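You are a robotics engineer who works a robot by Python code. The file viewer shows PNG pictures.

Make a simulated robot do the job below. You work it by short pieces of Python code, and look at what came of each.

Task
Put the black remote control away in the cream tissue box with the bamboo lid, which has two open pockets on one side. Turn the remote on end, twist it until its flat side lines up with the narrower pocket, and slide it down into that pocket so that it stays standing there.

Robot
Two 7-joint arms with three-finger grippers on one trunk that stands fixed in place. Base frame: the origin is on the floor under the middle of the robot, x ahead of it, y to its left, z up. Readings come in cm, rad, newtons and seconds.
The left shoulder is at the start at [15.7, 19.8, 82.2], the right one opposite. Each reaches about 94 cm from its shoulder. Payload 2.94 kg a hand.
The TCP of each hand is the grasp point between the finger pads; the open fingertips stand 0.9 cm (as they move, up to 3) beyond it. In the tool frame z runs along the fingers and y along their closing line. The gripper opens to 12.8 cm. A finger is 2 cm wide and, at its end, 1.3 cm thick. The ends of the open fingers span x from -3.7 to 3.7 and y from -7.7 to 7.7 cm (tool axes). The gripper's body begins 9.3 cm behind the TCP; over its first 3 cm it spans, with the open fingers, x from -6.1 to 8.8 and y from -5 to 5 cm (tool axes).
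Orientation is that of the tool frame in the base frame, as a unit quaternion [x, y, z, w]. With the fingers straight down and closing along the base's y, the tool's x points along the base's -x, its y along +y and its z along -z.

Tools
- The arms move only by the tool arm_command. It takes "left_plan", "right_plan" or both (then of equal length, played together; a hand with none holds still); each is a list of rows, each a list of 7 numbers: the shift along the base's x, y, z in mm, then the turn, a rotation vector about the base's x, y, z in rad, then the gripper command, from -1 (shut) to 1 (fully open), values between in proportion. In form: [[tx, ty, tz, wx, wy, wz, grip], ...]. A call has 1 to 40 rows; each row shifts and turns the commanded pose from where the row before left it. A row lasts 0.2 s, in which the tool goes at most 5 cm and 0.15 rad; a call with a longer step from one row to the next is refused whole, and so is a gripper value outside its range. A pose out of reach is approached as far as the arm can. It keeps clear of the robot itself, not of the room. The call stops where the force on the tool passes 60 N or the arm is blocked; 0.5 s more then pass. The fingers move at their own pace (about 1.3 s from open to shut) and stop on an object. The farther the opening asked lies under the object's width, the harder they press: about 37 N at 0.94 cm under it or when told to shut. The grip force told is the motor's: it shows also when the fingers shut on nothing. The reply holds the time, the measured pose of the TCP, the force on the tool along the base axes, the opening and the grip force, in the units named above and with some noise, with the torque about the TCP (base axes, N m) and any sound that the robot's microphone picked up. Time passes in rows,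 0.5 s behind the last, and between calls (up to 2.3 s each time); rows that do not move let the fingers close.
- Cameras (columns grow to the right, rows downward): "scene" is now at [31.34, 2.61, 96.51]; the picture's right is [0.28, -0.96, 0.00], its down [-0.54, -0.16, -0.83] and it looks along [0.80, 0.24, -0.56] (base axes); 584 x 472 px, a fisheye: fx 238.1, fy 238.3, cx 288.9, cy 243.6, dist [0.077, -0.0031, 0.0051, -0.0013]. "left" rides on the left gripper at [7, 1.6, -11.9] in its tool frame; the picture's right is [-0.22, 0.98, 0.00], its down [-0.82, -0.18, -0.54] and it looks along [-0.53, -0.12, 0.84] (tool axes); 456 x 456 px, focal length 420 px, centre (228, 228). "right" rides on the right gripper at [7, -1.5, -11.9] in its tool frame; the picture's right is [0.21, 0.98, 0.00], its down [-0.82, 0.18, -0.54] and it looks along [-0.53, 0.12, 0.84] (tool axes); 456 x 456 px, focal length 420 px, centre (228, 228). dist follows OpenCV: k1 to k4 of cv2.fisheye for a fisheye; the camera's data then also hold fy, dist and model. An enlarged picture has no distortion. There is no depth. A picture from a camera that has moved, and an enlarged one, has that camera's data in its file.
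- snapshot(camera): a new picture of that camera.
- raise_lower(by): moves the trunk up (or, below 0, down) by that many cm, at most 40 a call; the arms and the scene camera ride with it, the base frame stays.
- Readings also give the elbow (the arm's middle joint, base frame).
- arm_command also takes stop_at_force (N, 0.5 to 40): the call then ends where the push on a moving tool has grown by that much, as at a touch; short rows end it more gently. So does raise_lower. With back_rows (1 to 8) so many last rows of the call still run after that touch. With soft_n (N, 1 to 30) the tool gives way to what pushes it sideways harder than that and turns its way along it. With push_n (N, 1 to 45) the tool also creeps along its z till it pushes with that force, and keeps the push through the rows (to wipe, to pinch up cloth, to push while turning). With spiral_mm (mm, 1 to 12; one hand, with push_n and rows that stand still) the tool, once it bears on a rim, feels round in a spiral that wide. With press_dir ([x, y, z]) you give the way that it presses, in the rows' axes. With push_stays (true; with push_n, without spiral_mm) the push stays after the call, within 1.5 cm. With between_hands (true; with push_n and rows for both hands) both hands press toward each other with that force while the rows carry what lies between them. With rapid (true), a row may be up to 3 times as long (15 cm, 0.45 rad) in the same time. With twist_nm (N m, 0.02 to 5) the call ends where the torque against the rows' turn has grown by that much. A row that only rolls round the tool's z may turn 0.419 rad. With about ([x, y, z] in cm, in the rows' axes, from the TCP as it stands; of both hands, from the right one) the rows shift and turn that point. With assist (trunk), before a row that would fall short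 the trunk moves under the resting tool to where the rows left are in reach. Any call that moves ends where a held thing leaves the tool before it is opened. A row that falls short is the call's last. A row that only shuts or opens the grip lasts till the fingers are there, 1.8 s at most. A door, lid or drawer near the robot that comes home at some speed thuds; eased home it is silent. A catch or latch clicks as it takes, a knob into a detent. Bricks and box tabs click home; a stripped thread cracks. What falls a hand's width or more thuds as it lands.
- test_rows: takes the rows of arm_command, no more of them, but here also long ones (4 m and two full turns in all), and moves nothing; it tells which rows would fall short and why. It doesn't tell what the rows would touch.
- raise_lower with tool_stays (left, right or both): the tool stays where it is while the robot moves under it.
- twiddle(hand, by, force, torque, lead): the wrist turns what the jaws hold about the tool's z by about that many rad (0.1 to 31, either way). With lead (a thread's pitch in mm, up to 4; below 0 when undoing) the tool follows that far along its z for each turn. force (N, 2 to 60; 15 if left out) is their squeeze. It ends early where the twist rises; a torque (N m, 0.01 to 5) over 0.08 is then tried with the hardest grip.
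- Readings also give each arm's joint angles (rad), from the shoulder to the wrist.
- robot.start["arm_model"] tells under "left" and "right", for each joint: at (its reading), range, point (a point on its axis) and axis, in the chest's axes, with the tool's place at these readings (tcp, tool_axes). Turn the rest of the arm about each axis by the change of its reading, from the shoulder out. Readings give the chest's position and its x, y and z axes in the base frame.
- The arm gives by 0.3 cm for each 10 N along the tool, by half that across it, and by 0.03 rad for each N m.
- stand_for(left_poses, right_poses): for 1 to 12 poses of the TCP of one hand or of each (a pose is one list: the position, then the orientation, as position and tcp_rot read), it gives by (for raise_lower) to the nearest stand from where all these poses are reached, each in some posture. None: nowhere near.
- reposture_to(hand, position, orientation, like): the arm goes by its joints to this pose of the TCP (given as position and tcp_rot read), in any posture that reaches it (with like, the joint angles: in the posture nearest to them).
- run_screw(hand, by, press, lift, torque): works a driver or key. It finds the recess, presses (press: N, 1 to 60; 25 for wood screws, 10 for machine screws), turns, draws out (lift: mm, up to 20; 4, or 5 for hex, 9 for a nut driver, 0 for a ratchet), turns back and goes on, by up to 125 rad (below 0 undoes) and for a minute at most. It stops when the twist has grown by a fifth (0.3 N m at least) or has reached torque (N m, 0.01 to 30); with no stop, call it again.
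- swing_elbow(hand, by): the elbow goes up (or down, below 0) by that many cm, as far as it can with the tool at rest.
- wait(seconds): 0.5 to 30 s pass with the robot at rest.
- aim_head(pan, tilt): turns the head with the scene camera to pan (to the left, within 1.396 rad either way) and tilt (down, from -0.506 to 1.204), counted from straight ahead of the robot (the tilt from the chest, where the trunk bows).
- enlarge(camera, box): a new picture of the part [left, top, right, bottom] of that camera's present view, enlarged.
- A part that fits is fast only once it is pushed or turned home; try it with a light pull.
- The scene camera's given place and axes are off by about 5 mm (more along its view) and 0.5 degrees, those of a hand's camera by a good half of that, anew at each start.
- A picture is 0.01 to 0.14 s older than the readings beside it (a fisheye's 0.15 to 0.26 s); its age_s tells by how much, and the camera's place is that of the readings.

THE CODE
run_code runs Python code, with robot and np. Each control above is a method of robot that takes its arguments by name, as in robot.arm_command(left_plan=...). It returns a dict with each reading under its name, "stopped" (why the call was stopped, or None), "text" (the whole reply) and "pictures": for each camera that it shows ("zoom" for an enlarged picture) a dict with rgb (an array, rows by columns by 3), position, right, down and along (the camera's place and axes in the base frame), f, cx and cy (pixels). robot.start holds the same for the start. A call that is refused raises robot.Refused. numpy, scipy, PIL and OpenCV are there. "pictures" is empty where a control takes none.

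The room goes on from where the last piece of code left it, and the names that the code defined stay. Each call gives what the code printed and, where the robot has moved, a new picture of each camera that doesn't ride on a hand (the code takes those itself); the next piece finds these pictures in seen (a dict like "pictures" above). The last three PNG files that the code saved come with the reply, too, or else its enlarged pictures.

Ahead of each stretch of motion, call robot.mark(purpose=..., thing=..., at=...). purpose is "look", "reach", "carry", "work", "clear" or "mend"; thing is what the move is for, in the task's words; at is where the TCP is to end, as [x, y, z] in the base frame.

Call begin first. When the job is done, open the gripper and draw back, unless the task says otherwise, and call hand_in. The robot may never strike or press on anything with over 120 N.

Request:
begin()

```text
The code runs in /workdir/runs/start0.
time_s: 0.0
left_position: [33.95, 50.5, 65.23]
left_tcp_rot: [0.0, 1.0, -0.001, 0.001]
left_contact_force: [0.0, 0.3, 0.1]
left_wrist_torque: [0.0, -0.01, 0.03]
left_opening: 12.77
left_gripper_force: 0.0
left_joint angles: [-0.255, 1.105, 1.412, 2.231, 1.639, -1.923, 0.192]
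left_elbow: [2.53, 53.34, 76.93]
right_position: [61.85, 9.01, 73.23]
right_tcp_rot: [-0.001, 1.0, 0.0, 0.0]
right_contact_force: [0.1, -1.0, 0.1]
right_wrist_torque: [0.02, -0.02, -0.02]
right_opening: 12.79
right_gripper_force: 0.1
right_joint angles: [2.307, 0.649, -0.904, 1.635, 1.56, -2.011, 1.484]
right_elbow: [56.22, -21.09, 82.72]
trunk travel left (down, up): [-4.1, 50.6]
chest position: [14.63, 0.02, 83.22]
chest axes: [[0.6767, 0.0003, -0.7363], [-0.0004, 1.0, 0.0], [0.7363, 0.0003, 0.6767]]
head pan, tilt: [0.288, 0.593]
at 0 s; pictures: scene
```

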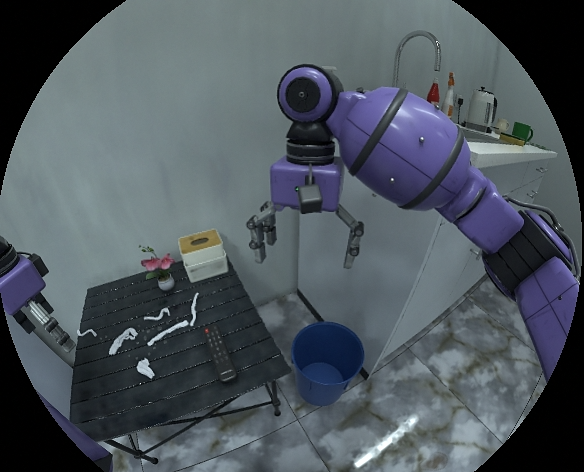

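```python
from PIL import Image
import json
print(robot.start.keys())
p=robot.start['pictures']['scene']
print({k:v for k,v in p.items() if k!='rgb'})
z1=robot.enlarge(camera='scene',box=[160,210,250,300])
z2=robot.enlarge(camera='scene',box=[170,305,260,395])
z3=robot.enlarge(camera='scene',box=[50,210,310,470])
for z in (z1,z2,z3):
    print({k:v for k,v in z['pictures']['zoom'].items() if k!='rgb'}, z['pictures']['zoom']['rgb'].shape)
print(robot.start['arm_model'])
```

```text
dict_keys(['stopped', 'text', 'time_s', 'left_position', 'left_tcp_rot', 'left_contact_force', 'left_wrist_torque', 'left_opening', 'left_gripper_force', 'left_joint angles', 'left_elbow', 'right_position', 'right_tcp_rot', 'right_contact_force', 'right_wrist_torque', 'right_opening', 'right_gripper_force', 'right_joint angles', 'right_elbow', 'trunk travel left (down, up)', 'chest position', 'chest axes', 'head pan, tilt', 'pictures', 'arm_model'])
{'position': array([31.34,  2.61, 96.51]), 'right': array([ 0.2842, -0.9588,  0.    ]), 'down': array([-0.5356, -0.1588, -0.8294]), 'along': array([ 0.7952,  0.2357, -0.5587]), 'f': 238.1, 'cx': 288.9, 'cy': 243.6, 'fy': 238.3, 'dist': array([ 0.077 , -0.0031,  0.0051, -0.0013]), 'model': 'fisheye', 'age_s': 0.165}
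{'position': array([31.34,  2.61, 96.51]), 'right': array([ 0.2842, -0.9588,  0.    ]), 'down': array([-0.5356, -0.1588, -0.8294]), 'along': array([ 0.7952,  0.2357, -0.5587]), 'f': 1356.9, 'cx': 807.5, 'cy': 219.4, 'age_s': 0.165} (584, 584, 3)
{'position': array([31.34,  2.61, 96.51]), 'right': array([ 0.2842, -0.9588,  0.    ]), 'down': array([-0.5356, -0.1588, -0.8294]), 'along': array([ 0.7952,  0.2357, -0.5587]), 'f': 1160.2, 'cx': 713.1, 'cy': -305.4, 'age_s': 0.165} (584, 584, 3)
{'position': array([31.34,  2.61, 96.51]), 'right': array([ 0.2842, -0.9588,  0.    ]), 'down': array([-0.5356, -0.1588, -0.8294]), 'along': array([ 0.7952,  0.2357, -0.5587]), 'f': 249.8, 'cx': 535.5, 'cy': 48.2, 'age_s': 0.165} (584, 584, 3)
{'left': {'at': [-0.25412, 1.10462, 1.41267, 2.23123, 1.63939, -1.92388, 0.19234], 'range': [[-1.15192, 2.96706], [-0.40143, 2.56563], [-2.56563, 2.56563], [0.03491, 2.51327], [-2.86234, 2.86234], [-2.00713, 2.00713], [-3.00197, 3.00197]], 'point': [[2.0, 12.56, 0.0], [1.46, 19.84, 0.07], [-0.45, 29.52, -4.61], [-3.85, 53.56, -12.95], [0.32, 54.71, -2.62], [8.74, 50.63, 18.22], [12.79, 50.63, 14.5]], 'axis': [[0.0, -0.9553, -0.2955], [0.9679, 0.0743, -0.2402], [0.1743, -0.8867, 0.4283], [0.9273, 0.0015, -0.3744], [-0.3686, 0.1788, -0.9122], [-0.129, -0.9817, -0.1403], [-0.7363, 0.0001, 0.6766]], 'slides': [False, False, False, False, False, False, False], 'tcp': [26.26, 50.63, 2.12], 'tool_axes': [[-0.6766, -0.0005, -0.7363], [-0.0003, 1.0, -0.0004], [0.7363, -0.0001, -0.6766]]}, 'right': {'at': [2.30663, 0.64909, -0.90408, 1.63502, 1.5605, -2.0101, 1.48301], 'range': [[-1.15192, 2.96706], [-0.40143, 2.56563], [-2.56563, 2.56563], [0.03491, 2.51327], [-2.86234, 2.86234], [-2.00713, 2.00713], [-3.00197, 3.00197]], 'point': [[2.0, -12.56, 0.0], [3.6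, -18.79, 3.44], [11.2, -20.33, 11.13], [28.28, -21.11, 30.28], [27.61, -11.68, 36.28], [21.67, 8.92, 44.18], [25.72, 8.92, 40.46]], 'axis': [[0.0, -0.9553, 0.2955], [0.6712, -0.2191, -0.7081], [0.6965, -0.1404, 0.7037], [-0.6843, -0.425, 0.5926], [-0.2601, 0.9014, 0.3461], [0.6742, -0.0871, 0.7334], [0.7363, 0.0005, -0.6767]], 'slides': [False, False, False, False, False, False, False], 'tcp': [39.19, 8.93, 28.08], 'tool_axes': [[-0.6767, -0.0005, -0.7363], [-0.0007, 1.0, -0.0001], [0.7363, 0.0005, -0.6767]]}}
at 0 s; pictures: 002_zoom.png, 003_zoom.png, 004_zoom.png
```

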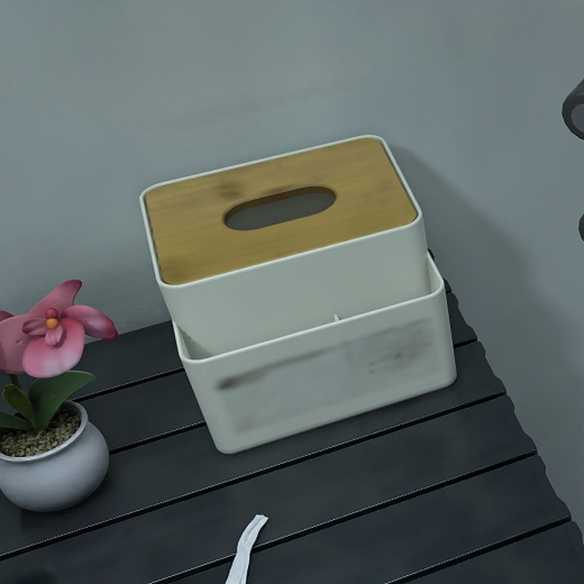

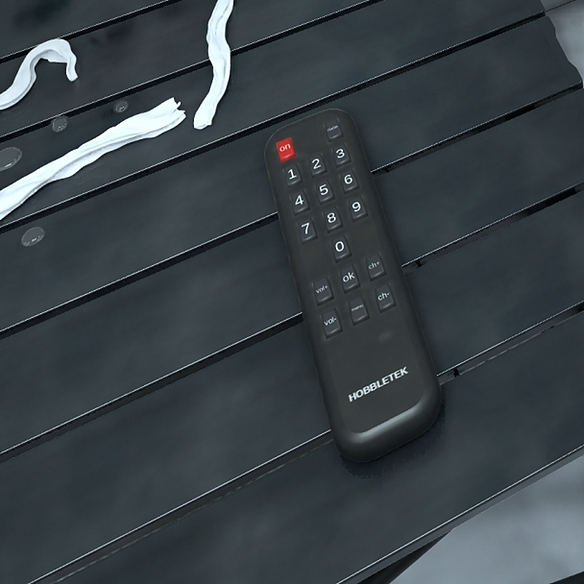

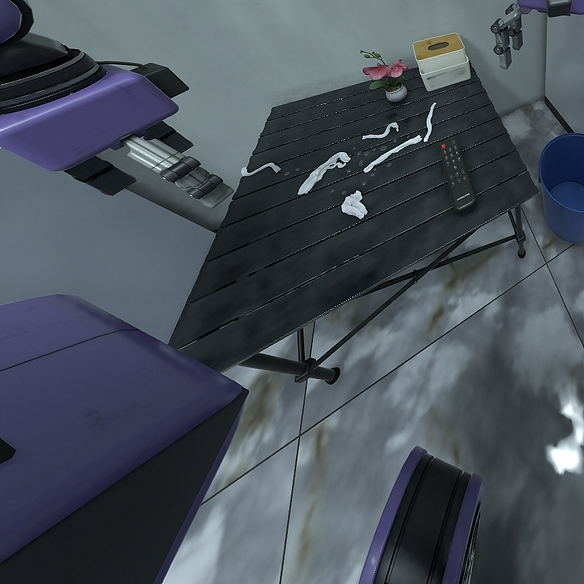

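```python
L0=robot.snapshot(camera='left')['pictures']['left']
R0=robot.snapshot(camera='right')['pictures']['right']
S0=robot.snapshot(camera='scene')['pictures']['scene']
for p in (L0,R0): print({k:v for k,v in p.items() if k!='rgb'})
Image.fromarray(L0['rgb']).resize((912,912),Image.LANCZOS).save('l.png')
Image.fromarray(R0['rgb']).resize((912,912),Image.LANCZOS).save('r.png')
Image.fromarray(S0['rgb']).resize((1168,944),Image.LANCZOS).save('s.png')
```

```text
{'position': array([26.8 , 52.15, 77.24]), 'right': array([ 0.2132,  0.977 , -0.0013]), 'down': array([ 0.8225, -0.1788,  0.5399]), 'along': array([ 0.5273, -0.1161, -0.8417]), 'f': 420.5, 'cx': 228.0, 'cy': 228.0, 'age_s': 0.032}
{'position': array([54.86,  7.46, 85.26]), 'right': array([-2.147e-01,  9.767e-01,  3.000e-04]), 'down': array([0.8213, 0.1803, 0.5414]), 'along': array([ 0.5287,  0.1165, -0.8408]), 'f': 420.5, 'cx': 228.0, 'cy': 228.0, 'age_s': 0.019}
at 0 s; pictures: l.png, r.png, s.png
```

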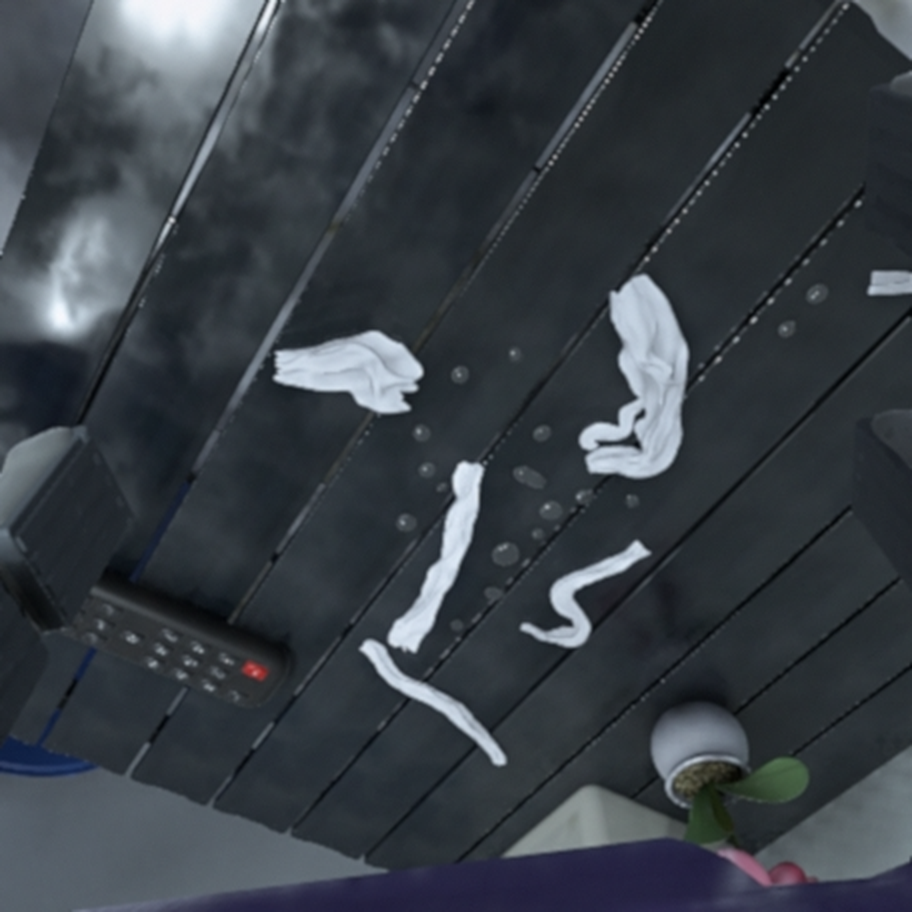

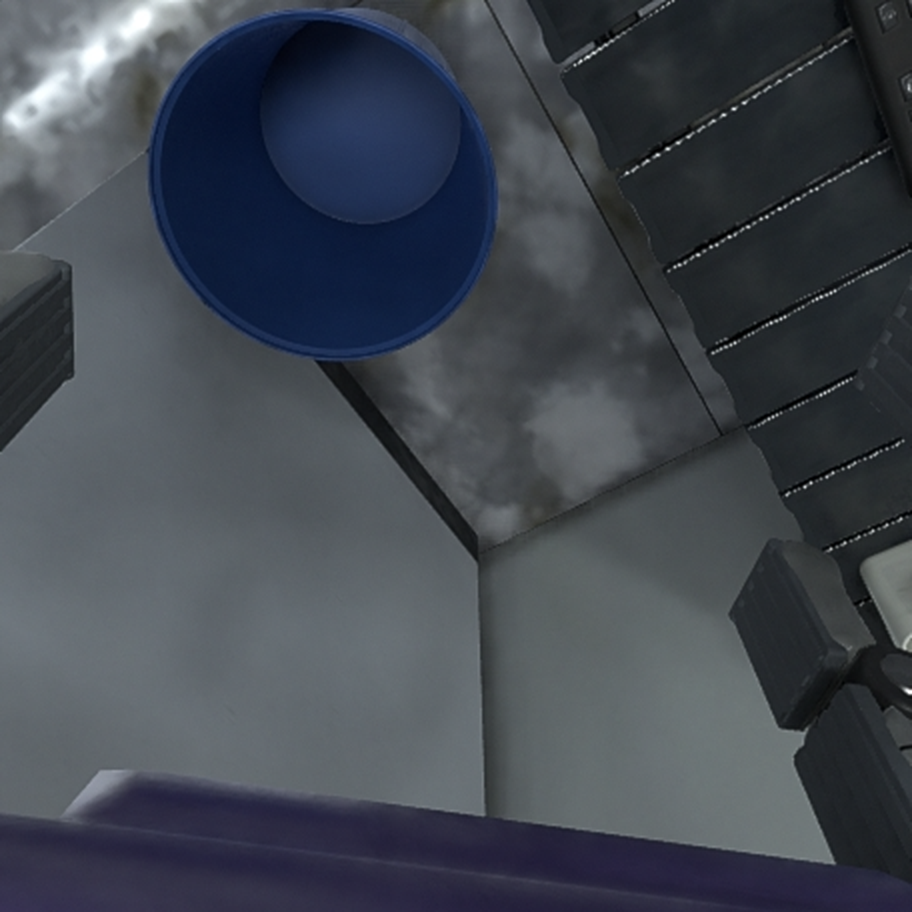

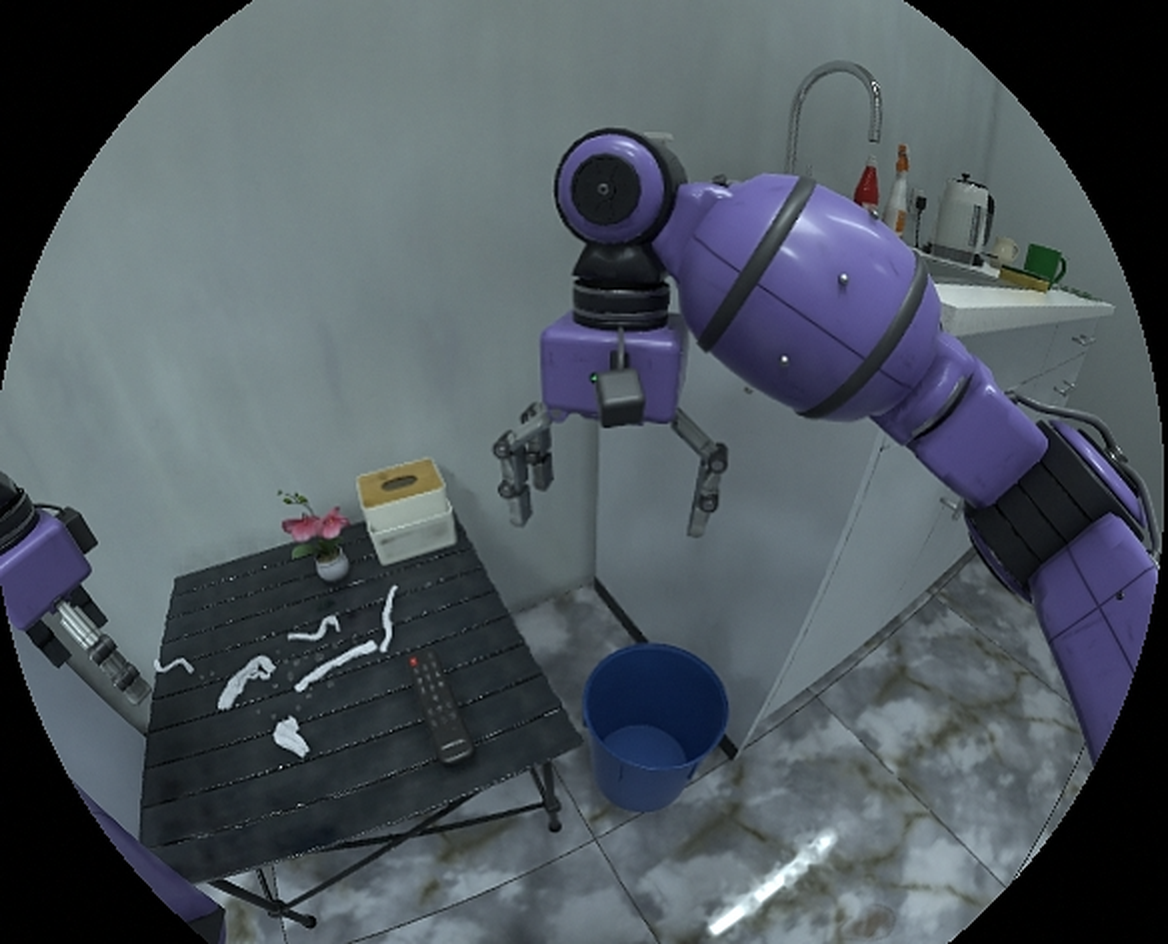

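```python
import cv2
from scipy.spatial.transform import Rotation as Rot
def ray(p,u,v):
    if p.get('model')=='fisheye':
        K=np.array([[p['f'],0,p['cx']],[0,p['fy'],p['cy']],[0,0,1]])
        x,y=cv2.fisheye.undistortPoints(np.array([[[u,v]]],float),K,np.array(p['dist'],float))[0,0]
    else:
        x=(u-p['cx'])/p['f']; y=(v-p['cy'])/p['f']
    d=np.array(p['right'])*x+np.array(p['down'])*y+np.array(p['along'])
    return np.array(p['position'],float), d/np.linalg.norm(d)
def tri(*obs):
    A=np.zeros((3,3));b=np.zeros(3);rs=[]
    for p,u,v in obs:
        o,d=ray(p,u,v);M=np.eye(3)-np.outer(d,d);A+=M;b+=M@o;rs.append((o,M))
    X=np.linalg.solve(A,b)
    return X.round(2),[round(float(np.linalg.norm(M@(X-o))),2) for o,M in rs]
def onz(p,u,v,z):
    o,d=ray(p,u,v);return o+d*(z-o[2])/d[2]
def proj(p,X):
    X=np.atleast_2d(X)-np.array(p['position'])
    c=np.stack([X@np.array(p['right']),X@np.array(p['down']),X@np.array(p['along'])],1)
    if p.get('model')=='fisheye':
        K=np.array([[p['f'],0,p['cx']],[0,p['fy'],p['cy']],[0,0,1]])
        return cv2.fisheye.distortPoints((c[:,:2]/c[:,2:]).reshape(-1,1,2),K,np.array(p['dist'],float)).reshape(-1,2)
    return np.stack([p['cx']+p['f']*c[:,0]/c[:,2],p['cy']+p['f']*c[:,1]/c[:,2]],1)
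Z1=z1['pictures']['zoom'];Z2=z2['pictures']['zoom'];Z3=z3['pictures']['zoom']
print('on',tri((Z2,285,148),(L0,127,335)))
print('strip end',tri((Z2,202,127),(L0,367/2,646/2)))
print('strip end2',tri((Z1,262,516),(L0,501/2,764/2)))
LZ1=robot.enlarge(camera='left',box=[20,260,180,420])['pictures']['zoom']
LZ2=robot.enlarge(camera='left',box=[230,320,366,456])['pictures']['zoom']
RZ1=robot.enlarge(camera='right',box=[356,230,456,330])['pictures']['zoom']
```

```text
on (array([59.39, 33.58, 44.28]), [0.38, 0.38])
strip end (array([60.33, 39.66, 42.6 ]), [0.22, 0.22])
strip end2 (array([72.26, 45.22, 42.57]), [0.16, 0.16])
at 0 s; pictures: 008_zoom.png, 009_zoom.png, 010_zoom.png
```

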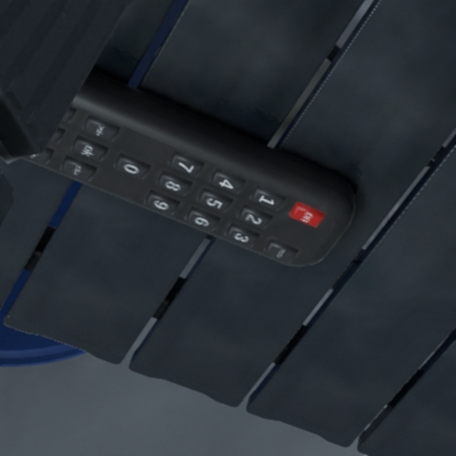

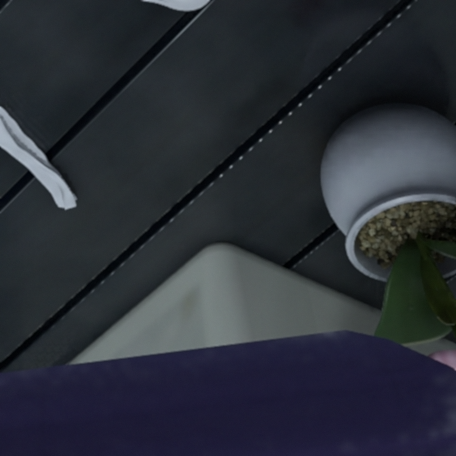

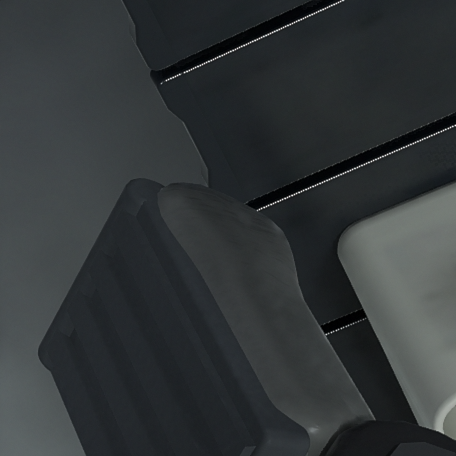

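```python
pairs={'on':((285,148),(307,215)),'1':((291,174),(266,198)),'2':((316,163),(253,218)),'3':((340,153),(241,237)),'4':((299,200),(225,182)),'5':((323,189),(214,202)),'6':((348,179),(202,221)),'7':((306,229),(184,166)),'8':((331,217),(172,185)),'9':((356,206),(161,205)),'0':((339,246),(131,168)),'ok':((348,278),(87,151))}
for k,(a,b) in pairs.items(): print(k,tri((Z2,*a),(LZ1,*b)))
print('box FL bottom',tri((Z1,224,453),(LZ2,220,243)))
print('box FR bottom',tri((Z1,455,380),(RZ1,340,240)))
Z4=robot.enlarge(camera='scene',box=[172,222,236,286])['pictures']['zoom']
Z5=robot.enlarge(camera='scene',box=[215,260,305,390])['pictures']['zoom']
RZ2=robot.enlarge(camera='right',box=[256,0,456,200])['pictures']['zoom']
```

```text
on (array([59.45, 33.62, 44.25]), [0.34, 0.34])
1 (array([58.18, 32.43, 44.33]), [0.37, 0.37])
2 (array([59.06, 31.56, 44.37]), [0.36, 0.36])
3 (array([59.92, 30.71, 44.39]), [0.33, 0.33])
4 (array([57.02, 31.22, 44.37]), [0.39, 0.39])
5 (array([57.88, 30.42, 44.41]), [0.36, 0.36])
6 (array([58.74, 29.55, 44.4 ]), [0.33, 0.33])
7 (array([55.81, 30.05, 44.42]), [0.36, 0.36])
8 (array([56.66, 29.22, 44.44]), [0.38, 0.38])
9 (array([57.53, 28.38, 44.46]), [0.35, 0.35])
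0 (array([55.47, 28.06, 44.45]), [0.38, 0.38])
ok (array([54.24, 26.84, 44.48]), [0.35, 0.35])
box FL bottom (array([76.2 , 50.58, 42.13]), [0.14, 0.14])
box FR bottom (array([81.85, 38.41, 46.13]), [0.05, 0.05])
at 0 s; pictures: 011_zoom.png, 012_zoom.png, 013_zoom.png
```

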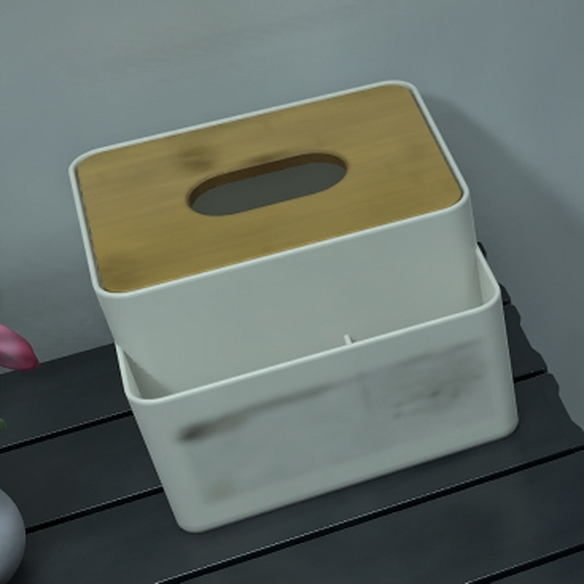

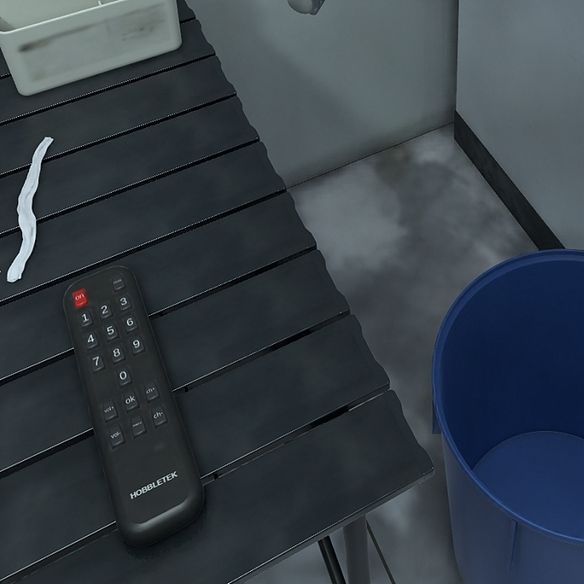

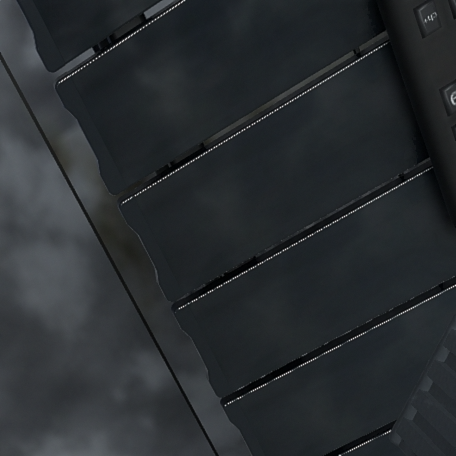

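```python
print('ch+',tri((Z2,375,265),(RZ2,431,17)))
print('slat',tri((Z5,391,388),(RZ2,56,78)),tri((Z5,351,312),(RZ2,119,199)),tri((Z5,317,247),(RZ2,173,304)),tri((Z5,287,189),(RZ2,221,400)))
print('slat L',tri((Z5,351,312),(LZ1,127,365)),tri((Z5,317,247),(LZ1,245,407)),tri((Z5,287,189),(LZ1,355,447)))
print('slat LR',tri((RZ2,119,199),(LZ1,127,365)),tri((RZ2,173,304),(LZ1,245,407)),tri((RZ2,221,400),(LZ1,355,447)))
zt=42.0
a=onz(Z4,200,531,zt);b=onz(Z4,508,436,zt);print(a,b,np.linalg.norm(a-b),np.degrees(np.arctan2(*(b-a)[[1,0]])))
def ortho(p,c,ang,z,half=15,s=30):
    n=int(2*half*s)
    uu,vv=np.meshgrid(np.arange(n),np.arange(n))
    ex=np.array([np.cos(ang),np.sin(ang),0]);ey=np.array([-np.sin(ang),np.cos(ang),0])
    X=np.array([c[0],c[1],z])+((n/2-vv)/s)[...,None]*ex+((n/2-uu)/s)[...,None]*ey
    m=proj(p,X.reshape(-1,3)).reshape(n,n,2).astype(np.float32)
    im=cv2.remap(p['rgb'],m[...,0],m[...,1],cv2.INTER_CUBIC)
    im=(255*(im/255.)**0.7).astype(np.uint8)
    for k in range(-int(half),int(half)+1):
        q=int(n/2-k*s)
        for j in range(-int(half),int(half)+1):
            cv2.circle(im,(q,int(n/2-j*s)),1,(255,255,0),-1)
        cv2.putText(im,str(k),(q-6,12),0,0.4,(255,255,0));cv2.putText(im,str(k),(0,q+4),0,0.4,(255,255,0))
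    return im
Image.fromarray(ortho(Z2,(55,27.6),np.radians(44.5),44.3,half=12,s=36)).save('o1.png')
# front wall plane
u=(b-a)/np.linalg.norm(b-a); nrm=np.array([-u[1],u[0],0])
def onplane(p,uu,vv,P,n):
    o,d=ray(p,uu,vv);return o+d*((P-o)@n)/(d@n)
for q in [(150,400),(350,345),(485,308)]:
    X=onplane(Z4,*q,a,nrm);print(q,X,(X-a)@u)
```

```text
ch+ (array([54.42, 25.21, 46.92]), [0.16, 0.16])
slat (array([59.47, 13.  , 44.73]), [0.24, 0.24]) (array([63.23, 16.78, 45.12]), [0.2, 0.2]) (array([66.86, 20.41, 45.52]), [0.14, 0.14]) (array([70.6 , 24.07, 45.77]), [0.08, 0.08])
slat L (array([68.77, 19.08, 39.67]), [1.99, 1.99]) (array([73.1 , 23.44, 39.65]), [1.95, 1.95]) (array([77.39, 27.77, 39.72]), [1.85, 1.85])
slat LR (array([66.07, 19.7 , 41.8 ]), [2.76, 2.76]) (array([70.23, 23.9 , 41.56]), [2.72, 2.72]) (array([74.48, 28.1 , 41.39]), [2.58, 2.58])
[76.65134269 50.44605125 42.        ] [85.39688603 41.39315399 42.        ] 12.587274413846895 -45.98931883163579
(150, 400) [76.47410649 50.62951625 48.95551183] -0.2550922853379608
(350, 345) [81.68862699 45.23173632 48.89923401] 7.250056095869537
(485, 308) [85.4463228  41.34197981 48.85259542] 12.658427707669967
at 0 s; pictures: o1.png
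```

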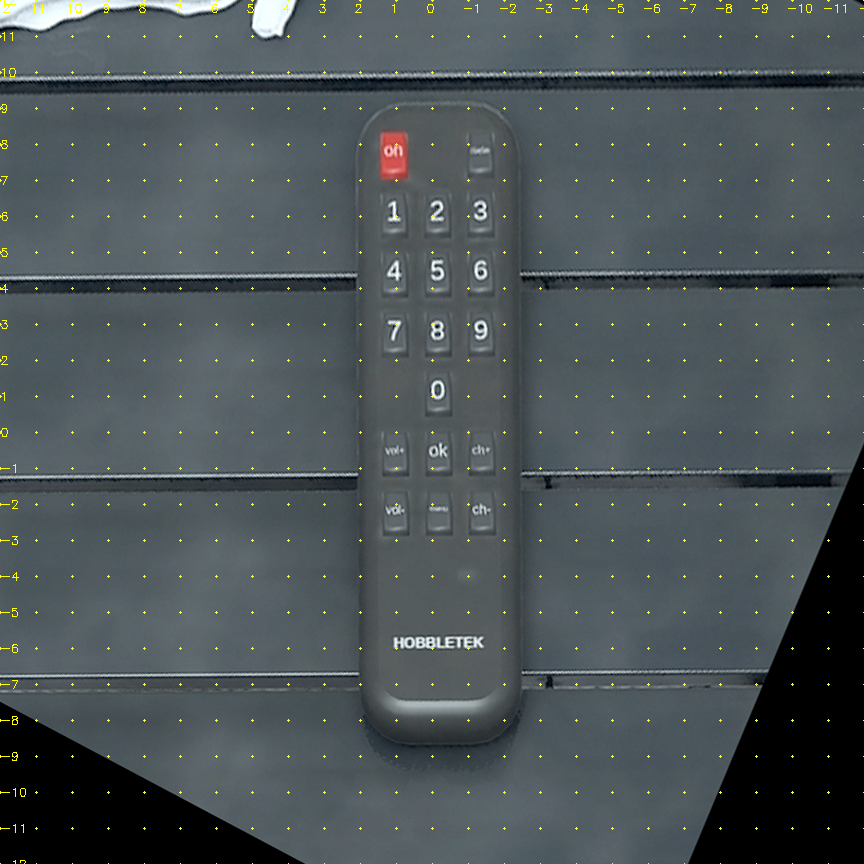

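```python
from scipy.optimize import least_squares
for p in (Z1,Z2,Z3,Z4,Z5,S0): p['cam']='scene'
for p in (L0,LZ1,LZ2): p['cam']='left'
for p in (R0,RZ1,RZ2): p['cam']='right'
tracks={k:[(Z2,*a_),(LZ1,*b_)] for k,(a_,b_) in pairs.items()}
tracks['ch+']=[(Z2,375,265),(RZ2,431,17),(LZ1,77,169)]
tracks['s-7']=[(Z5,391,388),(RZ2,56,78)]
tracks['s-1']=[(Z5,351,312),(RZ2,119,199),(LZ1,3,320)]
tracks['s4']=[(Z5,317,247),(RZ2,173,304),(LZ1,127,365)]
tracks['s10']=[(Z5,287,189),(RZ2,221,400),(LZ1,245,407)]
tracks['s15']=[(Z5,260,139),(R0,746/2,427/2),(LZ1,355,447)]
tracks['e1']=[(Z2,202,127),(L0,367/2,646/2)]
tracks['e2']=[(Z1,262,516),(LZ2,68,207)]
tracks['bFL']=[(Z1,224,453),(LZ2,220,243)]
cams=['scene','left','right']
def corr(p,c):
    q=dict(p);B=np.stack([p['right'],p['down'],p['along']],1)
    q['position']=np.array(p['position'])+B@c[:3]
    B2=B@Rot.from_rotvec(c[3:6]).as_matrix()
    q['right'],q['down'],q['along']=B2.T
    return q
def ba(tracks,extra=None,sig=0.0012):
    ks=list(tracks);X0=np.array([tri(*tracks[k])[0] for k in ks])
    pri=np.array([[.35,.35,.6,.006,.006,.006],[.2,.2,.3,.0035,.0035,.0035],[.2,.2,.3,.0035,.0035,.0035]])
    def f(x):
        C=x[:18].reshape(3,6);X=x[18:].reshape(-1,3);r=list((C/pri).ravel());cache={}
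        for k,Xi in zip(ks,X):
            for p,u_,v_ in tracks[k]:
                if id(p) not in cache: cache[id(p)]=corr(p,C[cams.index(p['cam'])])
                r+=list((proj(cache[id(p)],Xi)[0]-[u_,v_])/p['f']/sig)
        if extra: r+=list(extra(dict(zip(ks,X))))
        return np.array(r)
    s=least_squares(f,np.r_[np.zeros(18),X0.ravel()],loss='soft_l1',f_scale=2)
    cov=np.linalg.inv(s.jac.T@s.jac);sd=np.sqrt(np.diag(cov))
    return s.x[:18].reshape(3,6),dict(zip(ks,s.x[18:].reshape(-1,3))),dict(zip(ks,sd[18:].reshape(-1,3))),s
np.set_printoptions(precision=3,suppress=True)
def ex(X):
    zs=[X[k][2] for k in pairs]; z2=[X[k][2] for k in X if k[0]=='s']
    return np.r_[(np.array(zs)-np.mean(zs))/0.05,(np.array(z2)-np.mean(z2))/0.05]
C,X,SD,s=ba(tracks,ex)
print(C,s.cost)
for k in X: print(k,X[k],SD[k])
```

```text
[[-0.259  0.238 -0.837 -0.003 -0.004  0.001]
 [ 0.024  0.063  0.241  0.001 -0.     0.001]
 [-0.049  0.04  -0.128 -0.001  0.001 -0.003]] 10.92061379524323
on [58.502 33.945 44.698] [0.236 0.187 0.324]
1 [57.289 32.762 44.713] [0.23  0.186 0.323]
2 [58.182 31.9   44.719] [0.233 0.186 0.324]
3 [59.049 31.065 44.72 ] [0.236 0.186 0.324]
4 [56.165 31.565 44.716] [0.226 0.184 0.323]
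5 [57.036 30.772 44.722] [0.228 0.184 0.323]
6 [57.895 29.916 44.715] [0.231 0.185 0.324]
7 [54.998 30.406 44.725] [0.221 0.183 0.322]
8 [55.848 29.578 44.726] [0.224 0.184 0.323]
9 [56.725 28.747 44.726] [0.227 0.184 0.324]
0 [54.688 28.433 44.723] [0.22  0.183 0.323]
ok [53.489 27.221 44.726] [0.216 0.183 0.322]
ch+ [54.374 26.402 44.67 ] [0.216 0.18  0.326]
s-7 [59.707 13.485 42.553] [0.235 0.194 0.367]
s-1 [63.804 17.565 42.575] [0.253 0.19  0.366]
s4 [67.838 21.56  42.573] [0.274 0.189 0.366]
s10 [71.97  25.601 42.556] [0.298 0.193 0.367]
s15 [76.048 29.694 42.575] [0.324 0.2   0.367]
e1 [59.292 39.891 43.2  ] [0.253 0.2   0.347]
e2 [70.92  45.29  43.221] [0.329 0.227 0.371]
bFL [74.693 50.521 42.896] [0.371 0.255 0.388]
at 0 s; pictures: none, as the robot has not moved
```

```python
cc=lambda p: corr(p,C[cams.index(p['cam'])])
zt=42.7
Z4c=cc(Z4)
a=onz(Z4c,200,531,zt);b=onz(Z4c,508,436,zt);print(a,b,np.linalg.norm(a-b),np.degrees(np.arctan2(*(b-a)[[1,0]])))
print('R corner',onz(cc(RZ1),350,226,zt),onz(cc(RZ1),455,183,zt),'L',onz(cc(LZ2),205,248,zt),onz(cc(LZ2),72,362,zt),onz(cc(LZ2),235,246,zt),onz(cc(LZ2),378,308,zt))
u=(b-a)/np.linalg.norm(b-a); nrm=np.array([-u[1],u[0],0])
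loc=lambda X:np.array([(X-a)@u,(X-a)@nrm,X[2]])
for q in [(350,226),(455,183)]: print('R',loc(onz(cc(RZ1),*q,zt)))
for q in [(205,248),(72,362),(235,246),(378,308)]: print('L',loc(onz(cc(LZ2),*q,zt)))
for q in [(150,400),(350,345),(485,308)]:
    Xq=onplane(Z4c,*q,a,nrm);print(q,loc(Xq))
zr=Xq[2]
for q in [(347,335),(352,344),(476,248),(499,290),(116,344),(128,390)]: print(q,loc(onz(Z4c,*q,zr)))
dep=loc(onz(Z4c,116,344,zr))[1]
for q in [(115,296),(455,207)]: print(q,loc(onplane(Z4c,*q,a+nrm*3.0,nrm)))
Image.fromarray(ortho(cc(Z2),(54.2,28),np.radians(44.8),44.5,half=12,s=36)).save('o1.png')
Image.fromarray(ortho(cc(LZ1),(54.2,28),np.radians(44.8),44.5,half=12,s=36)).save('o2.png')
Z6=robot.enlarge(camera='scene',box=[202,240,232,270])['pictures']['zoom'];Z6['cam']='scene'
Image.fromarray(Z6['rgb']).save('z6.png')
```

```text
[75.008 50.282 42.7  ] [83.645 41.297 42.7  ] 12.462297249120553 -46.13176096733165
R corner [83.763 41.344 42.7  ] [81.669 43.498 42.7  ] L [75.163 49.911 42.7  ] [81.465 43.49  42.7  ] [75.289 51.061 42.7  ] [80.446 56.178 42.7  ]
R [12.511  0.117 42.7  ]
R [ 9.507  0.101 42.7  ]
L [ 0.374 -0.145 42.7  ]
L [ 9.371 -0.051 42.7  ]
L [-0.367  0.742 42.7  ]
L [-0.483  8.007 42.7  ]
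(150, 400) [-0.221  0.    49.598]
(350, 345) [ 7.212 -0.    49.538]
(485, 308) [12.562 -0.    49.489]
(347, 335) [ 7.238  0.774 49.489]
(352, 344) [ 7.299  0.096 49.489]
(476, 248) [13.283  4.332 49.489]
(499, 290) [13.381  0.944 49.489]
(116, 344) [-0.997  4.403 49.489]
(128, 390) [-0.905  1.168 49.489]
(115, 296) [-0.405  3.    52.593]
(455, 207) [12.595  3.    52.613]
at 0 s; pictures: o1.png, o2.png, z6.png
```

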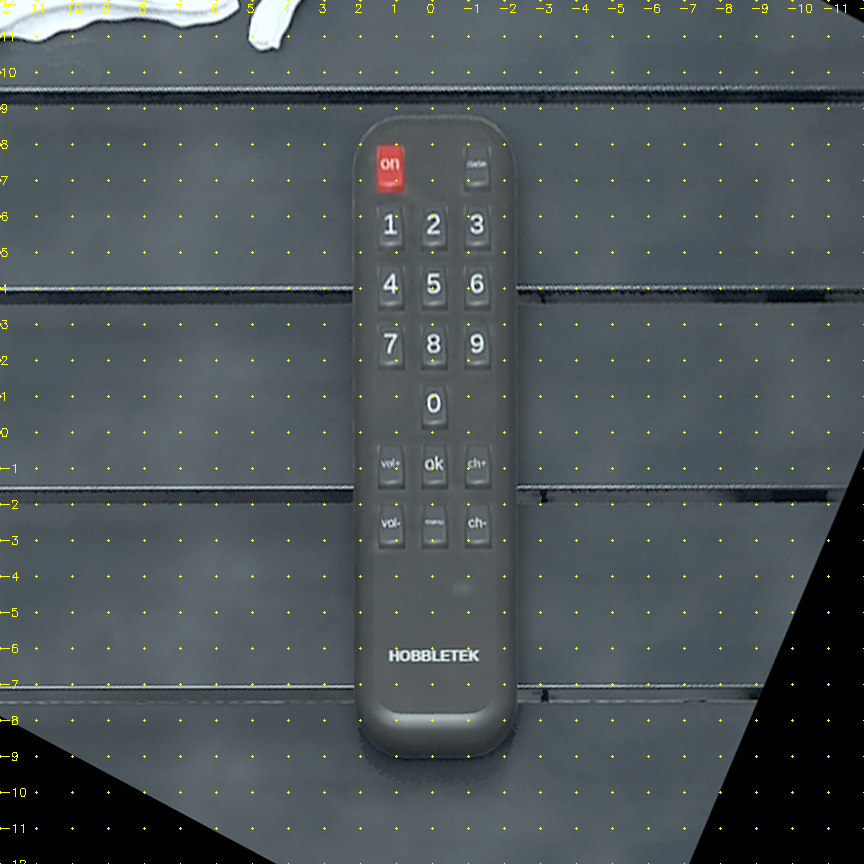

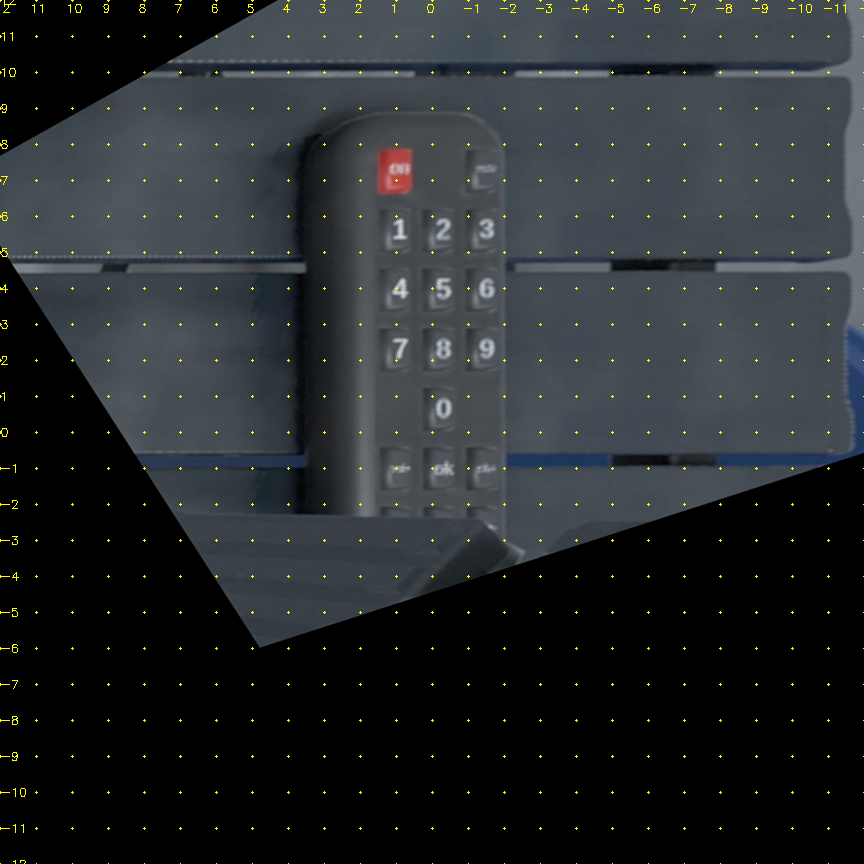

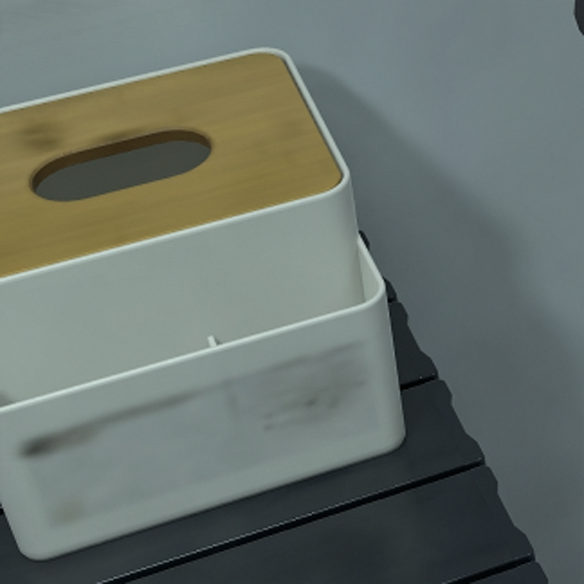

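```python
def frame(x,z):
    x=np.array(x,float);z=np.array(z,float);z/=np.linalg.norm(z);x-=z*(x@z);x/=np.linalg.norm(x)
    return Rot.from_matrix(np.stack([x,np.cross(z,x),z],1))
hd=np.radians(44.8);fw=np.array([np.cos(hd),np.sin(hd),0]);up=np.array([0,0,1.])
G=np.array([54.2,28,45.9])+fw*4.0
PK=a+u*10.3+nrm*1.7
def seg(p0,r0,p1,r1,g): return [*( (np.array(p1)-p0)*10),*(r1*r0.inv()).as_rotvec(),g]
p0=np.array(robot.start['left_position']);r0=Rot.from_quat(robot.start['left_tcp_rot'])
for sgn in (1,-1):
    rg=frame(sgn*fw,-up);ri=frame(sgn*up,nrm)
    I=PK-nrm*2.3;I[2]=55.5
    W=[(p0,r0),(G+up*8,rg),(G,rg),(G+up*6,rg),(I+up*10-nrm*6,ri),(I+up*9,ri),(I,ri),(I-nrm*8+up*3,ri)]
    rows=[seg(*W[i],*W[i+1],0) for i in range(len(W)-1)]
    t=robot.test_rows(left_plan=rows);print(sgn,t)
    print(robot.stand_for(left_poses=[[*p,*r.as_quat()] for p,r in W[1:]])['text'])
Z7=robot.enlarge(camera='scene',box=[235,140,375,280])['pictures']['zoom'];Z7['cam']='scene'
```

```text
1 {'stopped': None, 'text': 'every row is in reach', 'every row is in reach': '', 'pictures': {}}
by: 0.0
-1 {'stopped': None, 'text': 'every row is in reach', 'every row is in reach': '', 'pictures': {}}
by: 0.0
at 0 s; pictures: scene, 019_zoom.png
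```

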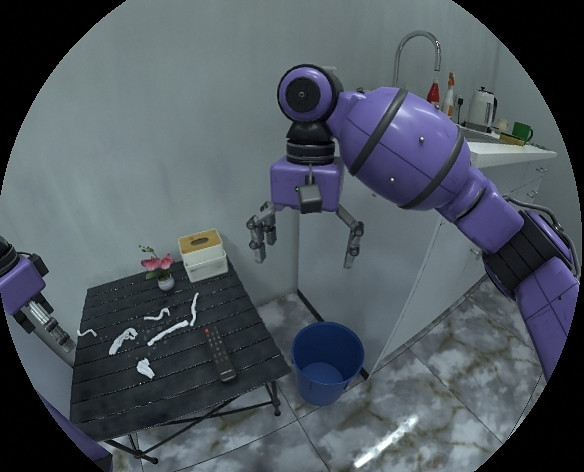

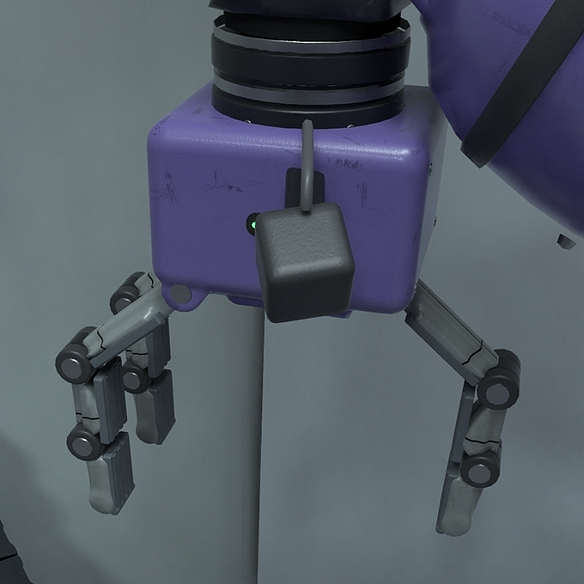

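```python
Z7c=cc(Z7);pr=np.array(robot.start['right_position']);rr=Rot.from_quat(robot.start['right_tcp_rot'])
for nm,q,x in [('base',(181,294),4.1),('kn',(73,366),3.8),('dist',(85,445),3.8),('tip',(103,513),3.7),('tkn',(497,393),1.1),('tdist',(480,472),1.1),('ttip',(455,535),1.0),('far tip',(150,444),-1.7)]:
    Xq=onplane(Z7c,*q,pr+rr.apply([x,0,0]),rr.apply([1,0,0]));print(nm,rr.inv().apply(Xq-pr))
AM=robot.start['arm_model']['left']
def fk(q,st=robot.start):
    cp=np.array(st['chest position']);ca=np.array(st['chest axes']).T
    R=np.eye(3);t=np.zeros(3);pts=[]
    for i in range(7):
        P=np.array(AM['point'][i]);pts.append(R@P+t)
        Ri=Rot.from_rotvec(np.array(AM['axis'][i])*(q[i]-AM['at'][i])).as_matrix()
        t=R@(P-Ri@P)+t;R=R@Ri
    return cp+ca@(R@np.array(AM['tcp'])+t),Rot.from_matrix(ca@R@np.array(AM['tool_axes']).T),np.array([cp+ca@p for p in pts])
lo,hi=np.array(AM['range']).T
def ik(p,r,q0):
    f=lambda q:np.r_[fk(q)[0]-p,30*(fk(q)[1]*r.inv()).as_rotvec(),0.3*(q-q0)]
    return least_squares(f,np.clip(q0,lo+1e-3,hi-1e-3),bounds=(lo,hi)).x
for sgn in (1,-1):
    rg=frame(sgn*fw,-up);ri=frame(sgn*up,nrm)
    W=[(p0,r0),(G+up*8,rg),(G,rg),(G+up*6,rg),(I+up*10-nrm*6,ri),(I+up*9,ri),(I,ri),(I-nrm*8+up*3,ri)]
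    q=np.array(AM['at'])
    for i in range(len(W)-1):
        for s_ in np.linspace(0,1,5)[1:]:
            q=ik(W[i][0]+(W[i+1][0]-W[i][0])*s_,Rot.from_rotvec((W[i+1][1]*W[i][1].inv()).as_rotvec()*s_)*W[i][1],q)
        print(sgn,q,fk(q)[2][3],fk(q)[2][5])
```

```text
base [ 4.1    3.298 -9.879]
kn [ 3.8    7.851 -6.145]
dist [ 3.8    7.697 -2.516]
tip [3.7   7.242 0.965]
tkn [ 1.1  -7.73 -6.02]
tdist [ 1.1   -7.665 -2.433]
ttip [ 1.    -7.169  0.941]
far tip [-1.7    7.116  0.966]
1 [-0.324  2.098  0.871  2.001  1.698 -1.137 -1.567] [33.307 50.465 91.472] [57.031 30.816 77.696]
1 [-0.495  2.22   0.801  1.935  1.627 -0.899 -1.525] [36.982 48.286 90.467] [57.035 30.818 69.695]
1 [-0.368  2.124  0.855  1.99   1.677 -1.078 -1.558] [34.104 50.034 91.302] [57.035 30.818 75.695]
1 [-0.537  2.566  0.744  1.816  0.283 -1.702 -0.718] [45.436 39.246 90.306] [60.23  21.796 65.502]
1 [-0.601  2.566  0.757  1.62   0.249 -1.533 -0.731] [45.584 39.487 88.903] [64.557 25.952 64.499]
1 [-1.152  2.566  1.318  1.442 -0.054 -1.539 -0.85 ] [44.088 41.51  78.032] [64.304 26.17  55.792]
1 [-1.116  2.529  1.33   1.73  -0.045 -1.791 -0.902] [43.747 42.259 79.353] [58.79  20.408 58.498]
-1 [-0.342  2.096  0.891  2.     1.695 -1.141  1.575] [33.281 50.512 91.354] [57.038 30.821 77.696]
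-1 [-0.51   2.216  0.819  1.934  1.622 -0.905  1.617] [36.91  48.379 90.314] [57.039 30.819 69.695]
-1 [-0.385  2.121  0.874  1.989  1.674 -1.082  1.584] [34.068 50.09  91.175] [57.039 30.819 75.695]
-1 [-0.537  2.566  0.745  1.816  0.283 -1.702  2.424] [45.436 39.246 90.307] [60.232 21.793 65.505]
-1 [-0.601  2.566  0.757  1.62   0.249 -1.533  2.411] [45.584 39.487 88.904] [64.558 25.951 64.502]
-1 [-1.152  2.566  1.318  1.442 -0.054 -1.539  2.292] [44.088 41.51  78.032] [64.306 26.168 55.795]
-1 [-1.116  2.529  1.33   1.73  -0.045 -1.791  2.239] [43.747 42.258 79.353] [58.792 20.407 58.502]
at 0 s; pictures: none, as the robot has not moved
```

```python
from scipy.interpolate import CubicSpline
def ease(n,ramp=0.25):
    t=(np.arange(n)+.5)/n
    v=np.minimum(1,np.minimum(t,1-t)/ramp);v=np.sin(v*np.pi/2)
    return np.r_[0,np.cumsum(v)/v.sum()]
def rows_from(P,Rs,gs):
    return [[float(v) for v in seg(P[i],Rs[i],P[i+1],Rs[i+1],gs[i+1])] for i in range(len(P)-1)]
def line(pa,ra,pb,rb,ga,gb,n,ctrl=None):
    s=ease(n);rv=(rb*ra.inv()).as_rotvec()
    if ctrl is None: P=[pa+(pb-pa)*t for t in s]
    else: P=[(1-t)**2*pa+2*t*(1-t)*ctrl+t*t*pb for t in s]
    return rows_from(P,[Rot.from_rotvec(rv*t)*ra for t in s],[ga+(gb-ga)*min(1,1.3*t) for t in s])
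def pose(r): return np.array(r['left_position'],float),Rot.from_quat(r['left_tcp_rot'])
rg=frame(fw,-up)
Gp=G+up*6.5
rows=line(p0,r0,Gp,rg,1,0.25,21,ctrl=np.array([52,35,63.]))
print(np.abs(np.array(rows)).max(0),robot.test_rows(left_plan=rows)['text'])
robot.mark(purpose='reach',thing='black remote control',at=[float(v) for v in G])
r=robot.arm_command(left_plan=rows);print(r['text'])
cmd=(Gp,rg)
L1=robot.snapshot(camera='left')['pictures']['left'];L1['cam']='left'
Image.fromarray(L1['rgb']).resize((912,912),Image.LANCZOS).save('l.png')
Image.fromarray(ortho(cc(L1),(54.2,28),np.radians(44.8),44.7,half=12,s=36)).save('o1.png')
```

```text
[18.211 15.613 10.569  0.     0.     0.137  0.992] every row is in reach
time_s: 4.7
left_position: [57.13, 30.93, 52.48]
left_tcp_rot: [0.925, 0.38, 0.0, -0.002]
left_contact_force: [-0.3, 0.3, 1.3]
left_wrist_torque: [-0.01, 0.02, 0.01]
left_opening: 8.07
left_gripper_force: 0.0
left_joint angles: [-0.511, 2.1, 1.031, 1.981, 1.653, -1.134, -1.562]
left_elbow: [33.92, 50.59, 90.34]
right_position: [61.85, 9.01, 73.23]
right_tcp_rot: [-0.001, 1.0, 0.0, 0.0]
right_contact_force: [1.0, 0.0, -0.7]
right_wrist_torque: [0.01, 0.0, -0.02]
right_opening: 12.79
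right_gripper_force: 0.0
right_joint angles: [2.306, 0.649, -0.904, 1.635, 1.56, -2.011, 1.482]
right_elbow: [56.22, -21.09, 82.72]
left joints allow a turn about the tool's z of: [1.396, -4.538]
trunk travel left (down, up): [-4.1, 50.6]
chest position: [14.62, 0.01, 83.24]
chest axes: [[0.6768, 0.0, -0.7362], [0.0, 1.0, 0.0], [0.7362, 0.0, 0.6768]]
head pan, tilt: [0.288, 0.593]
at 5 s; pictures: scene, l.png, o1.png
```

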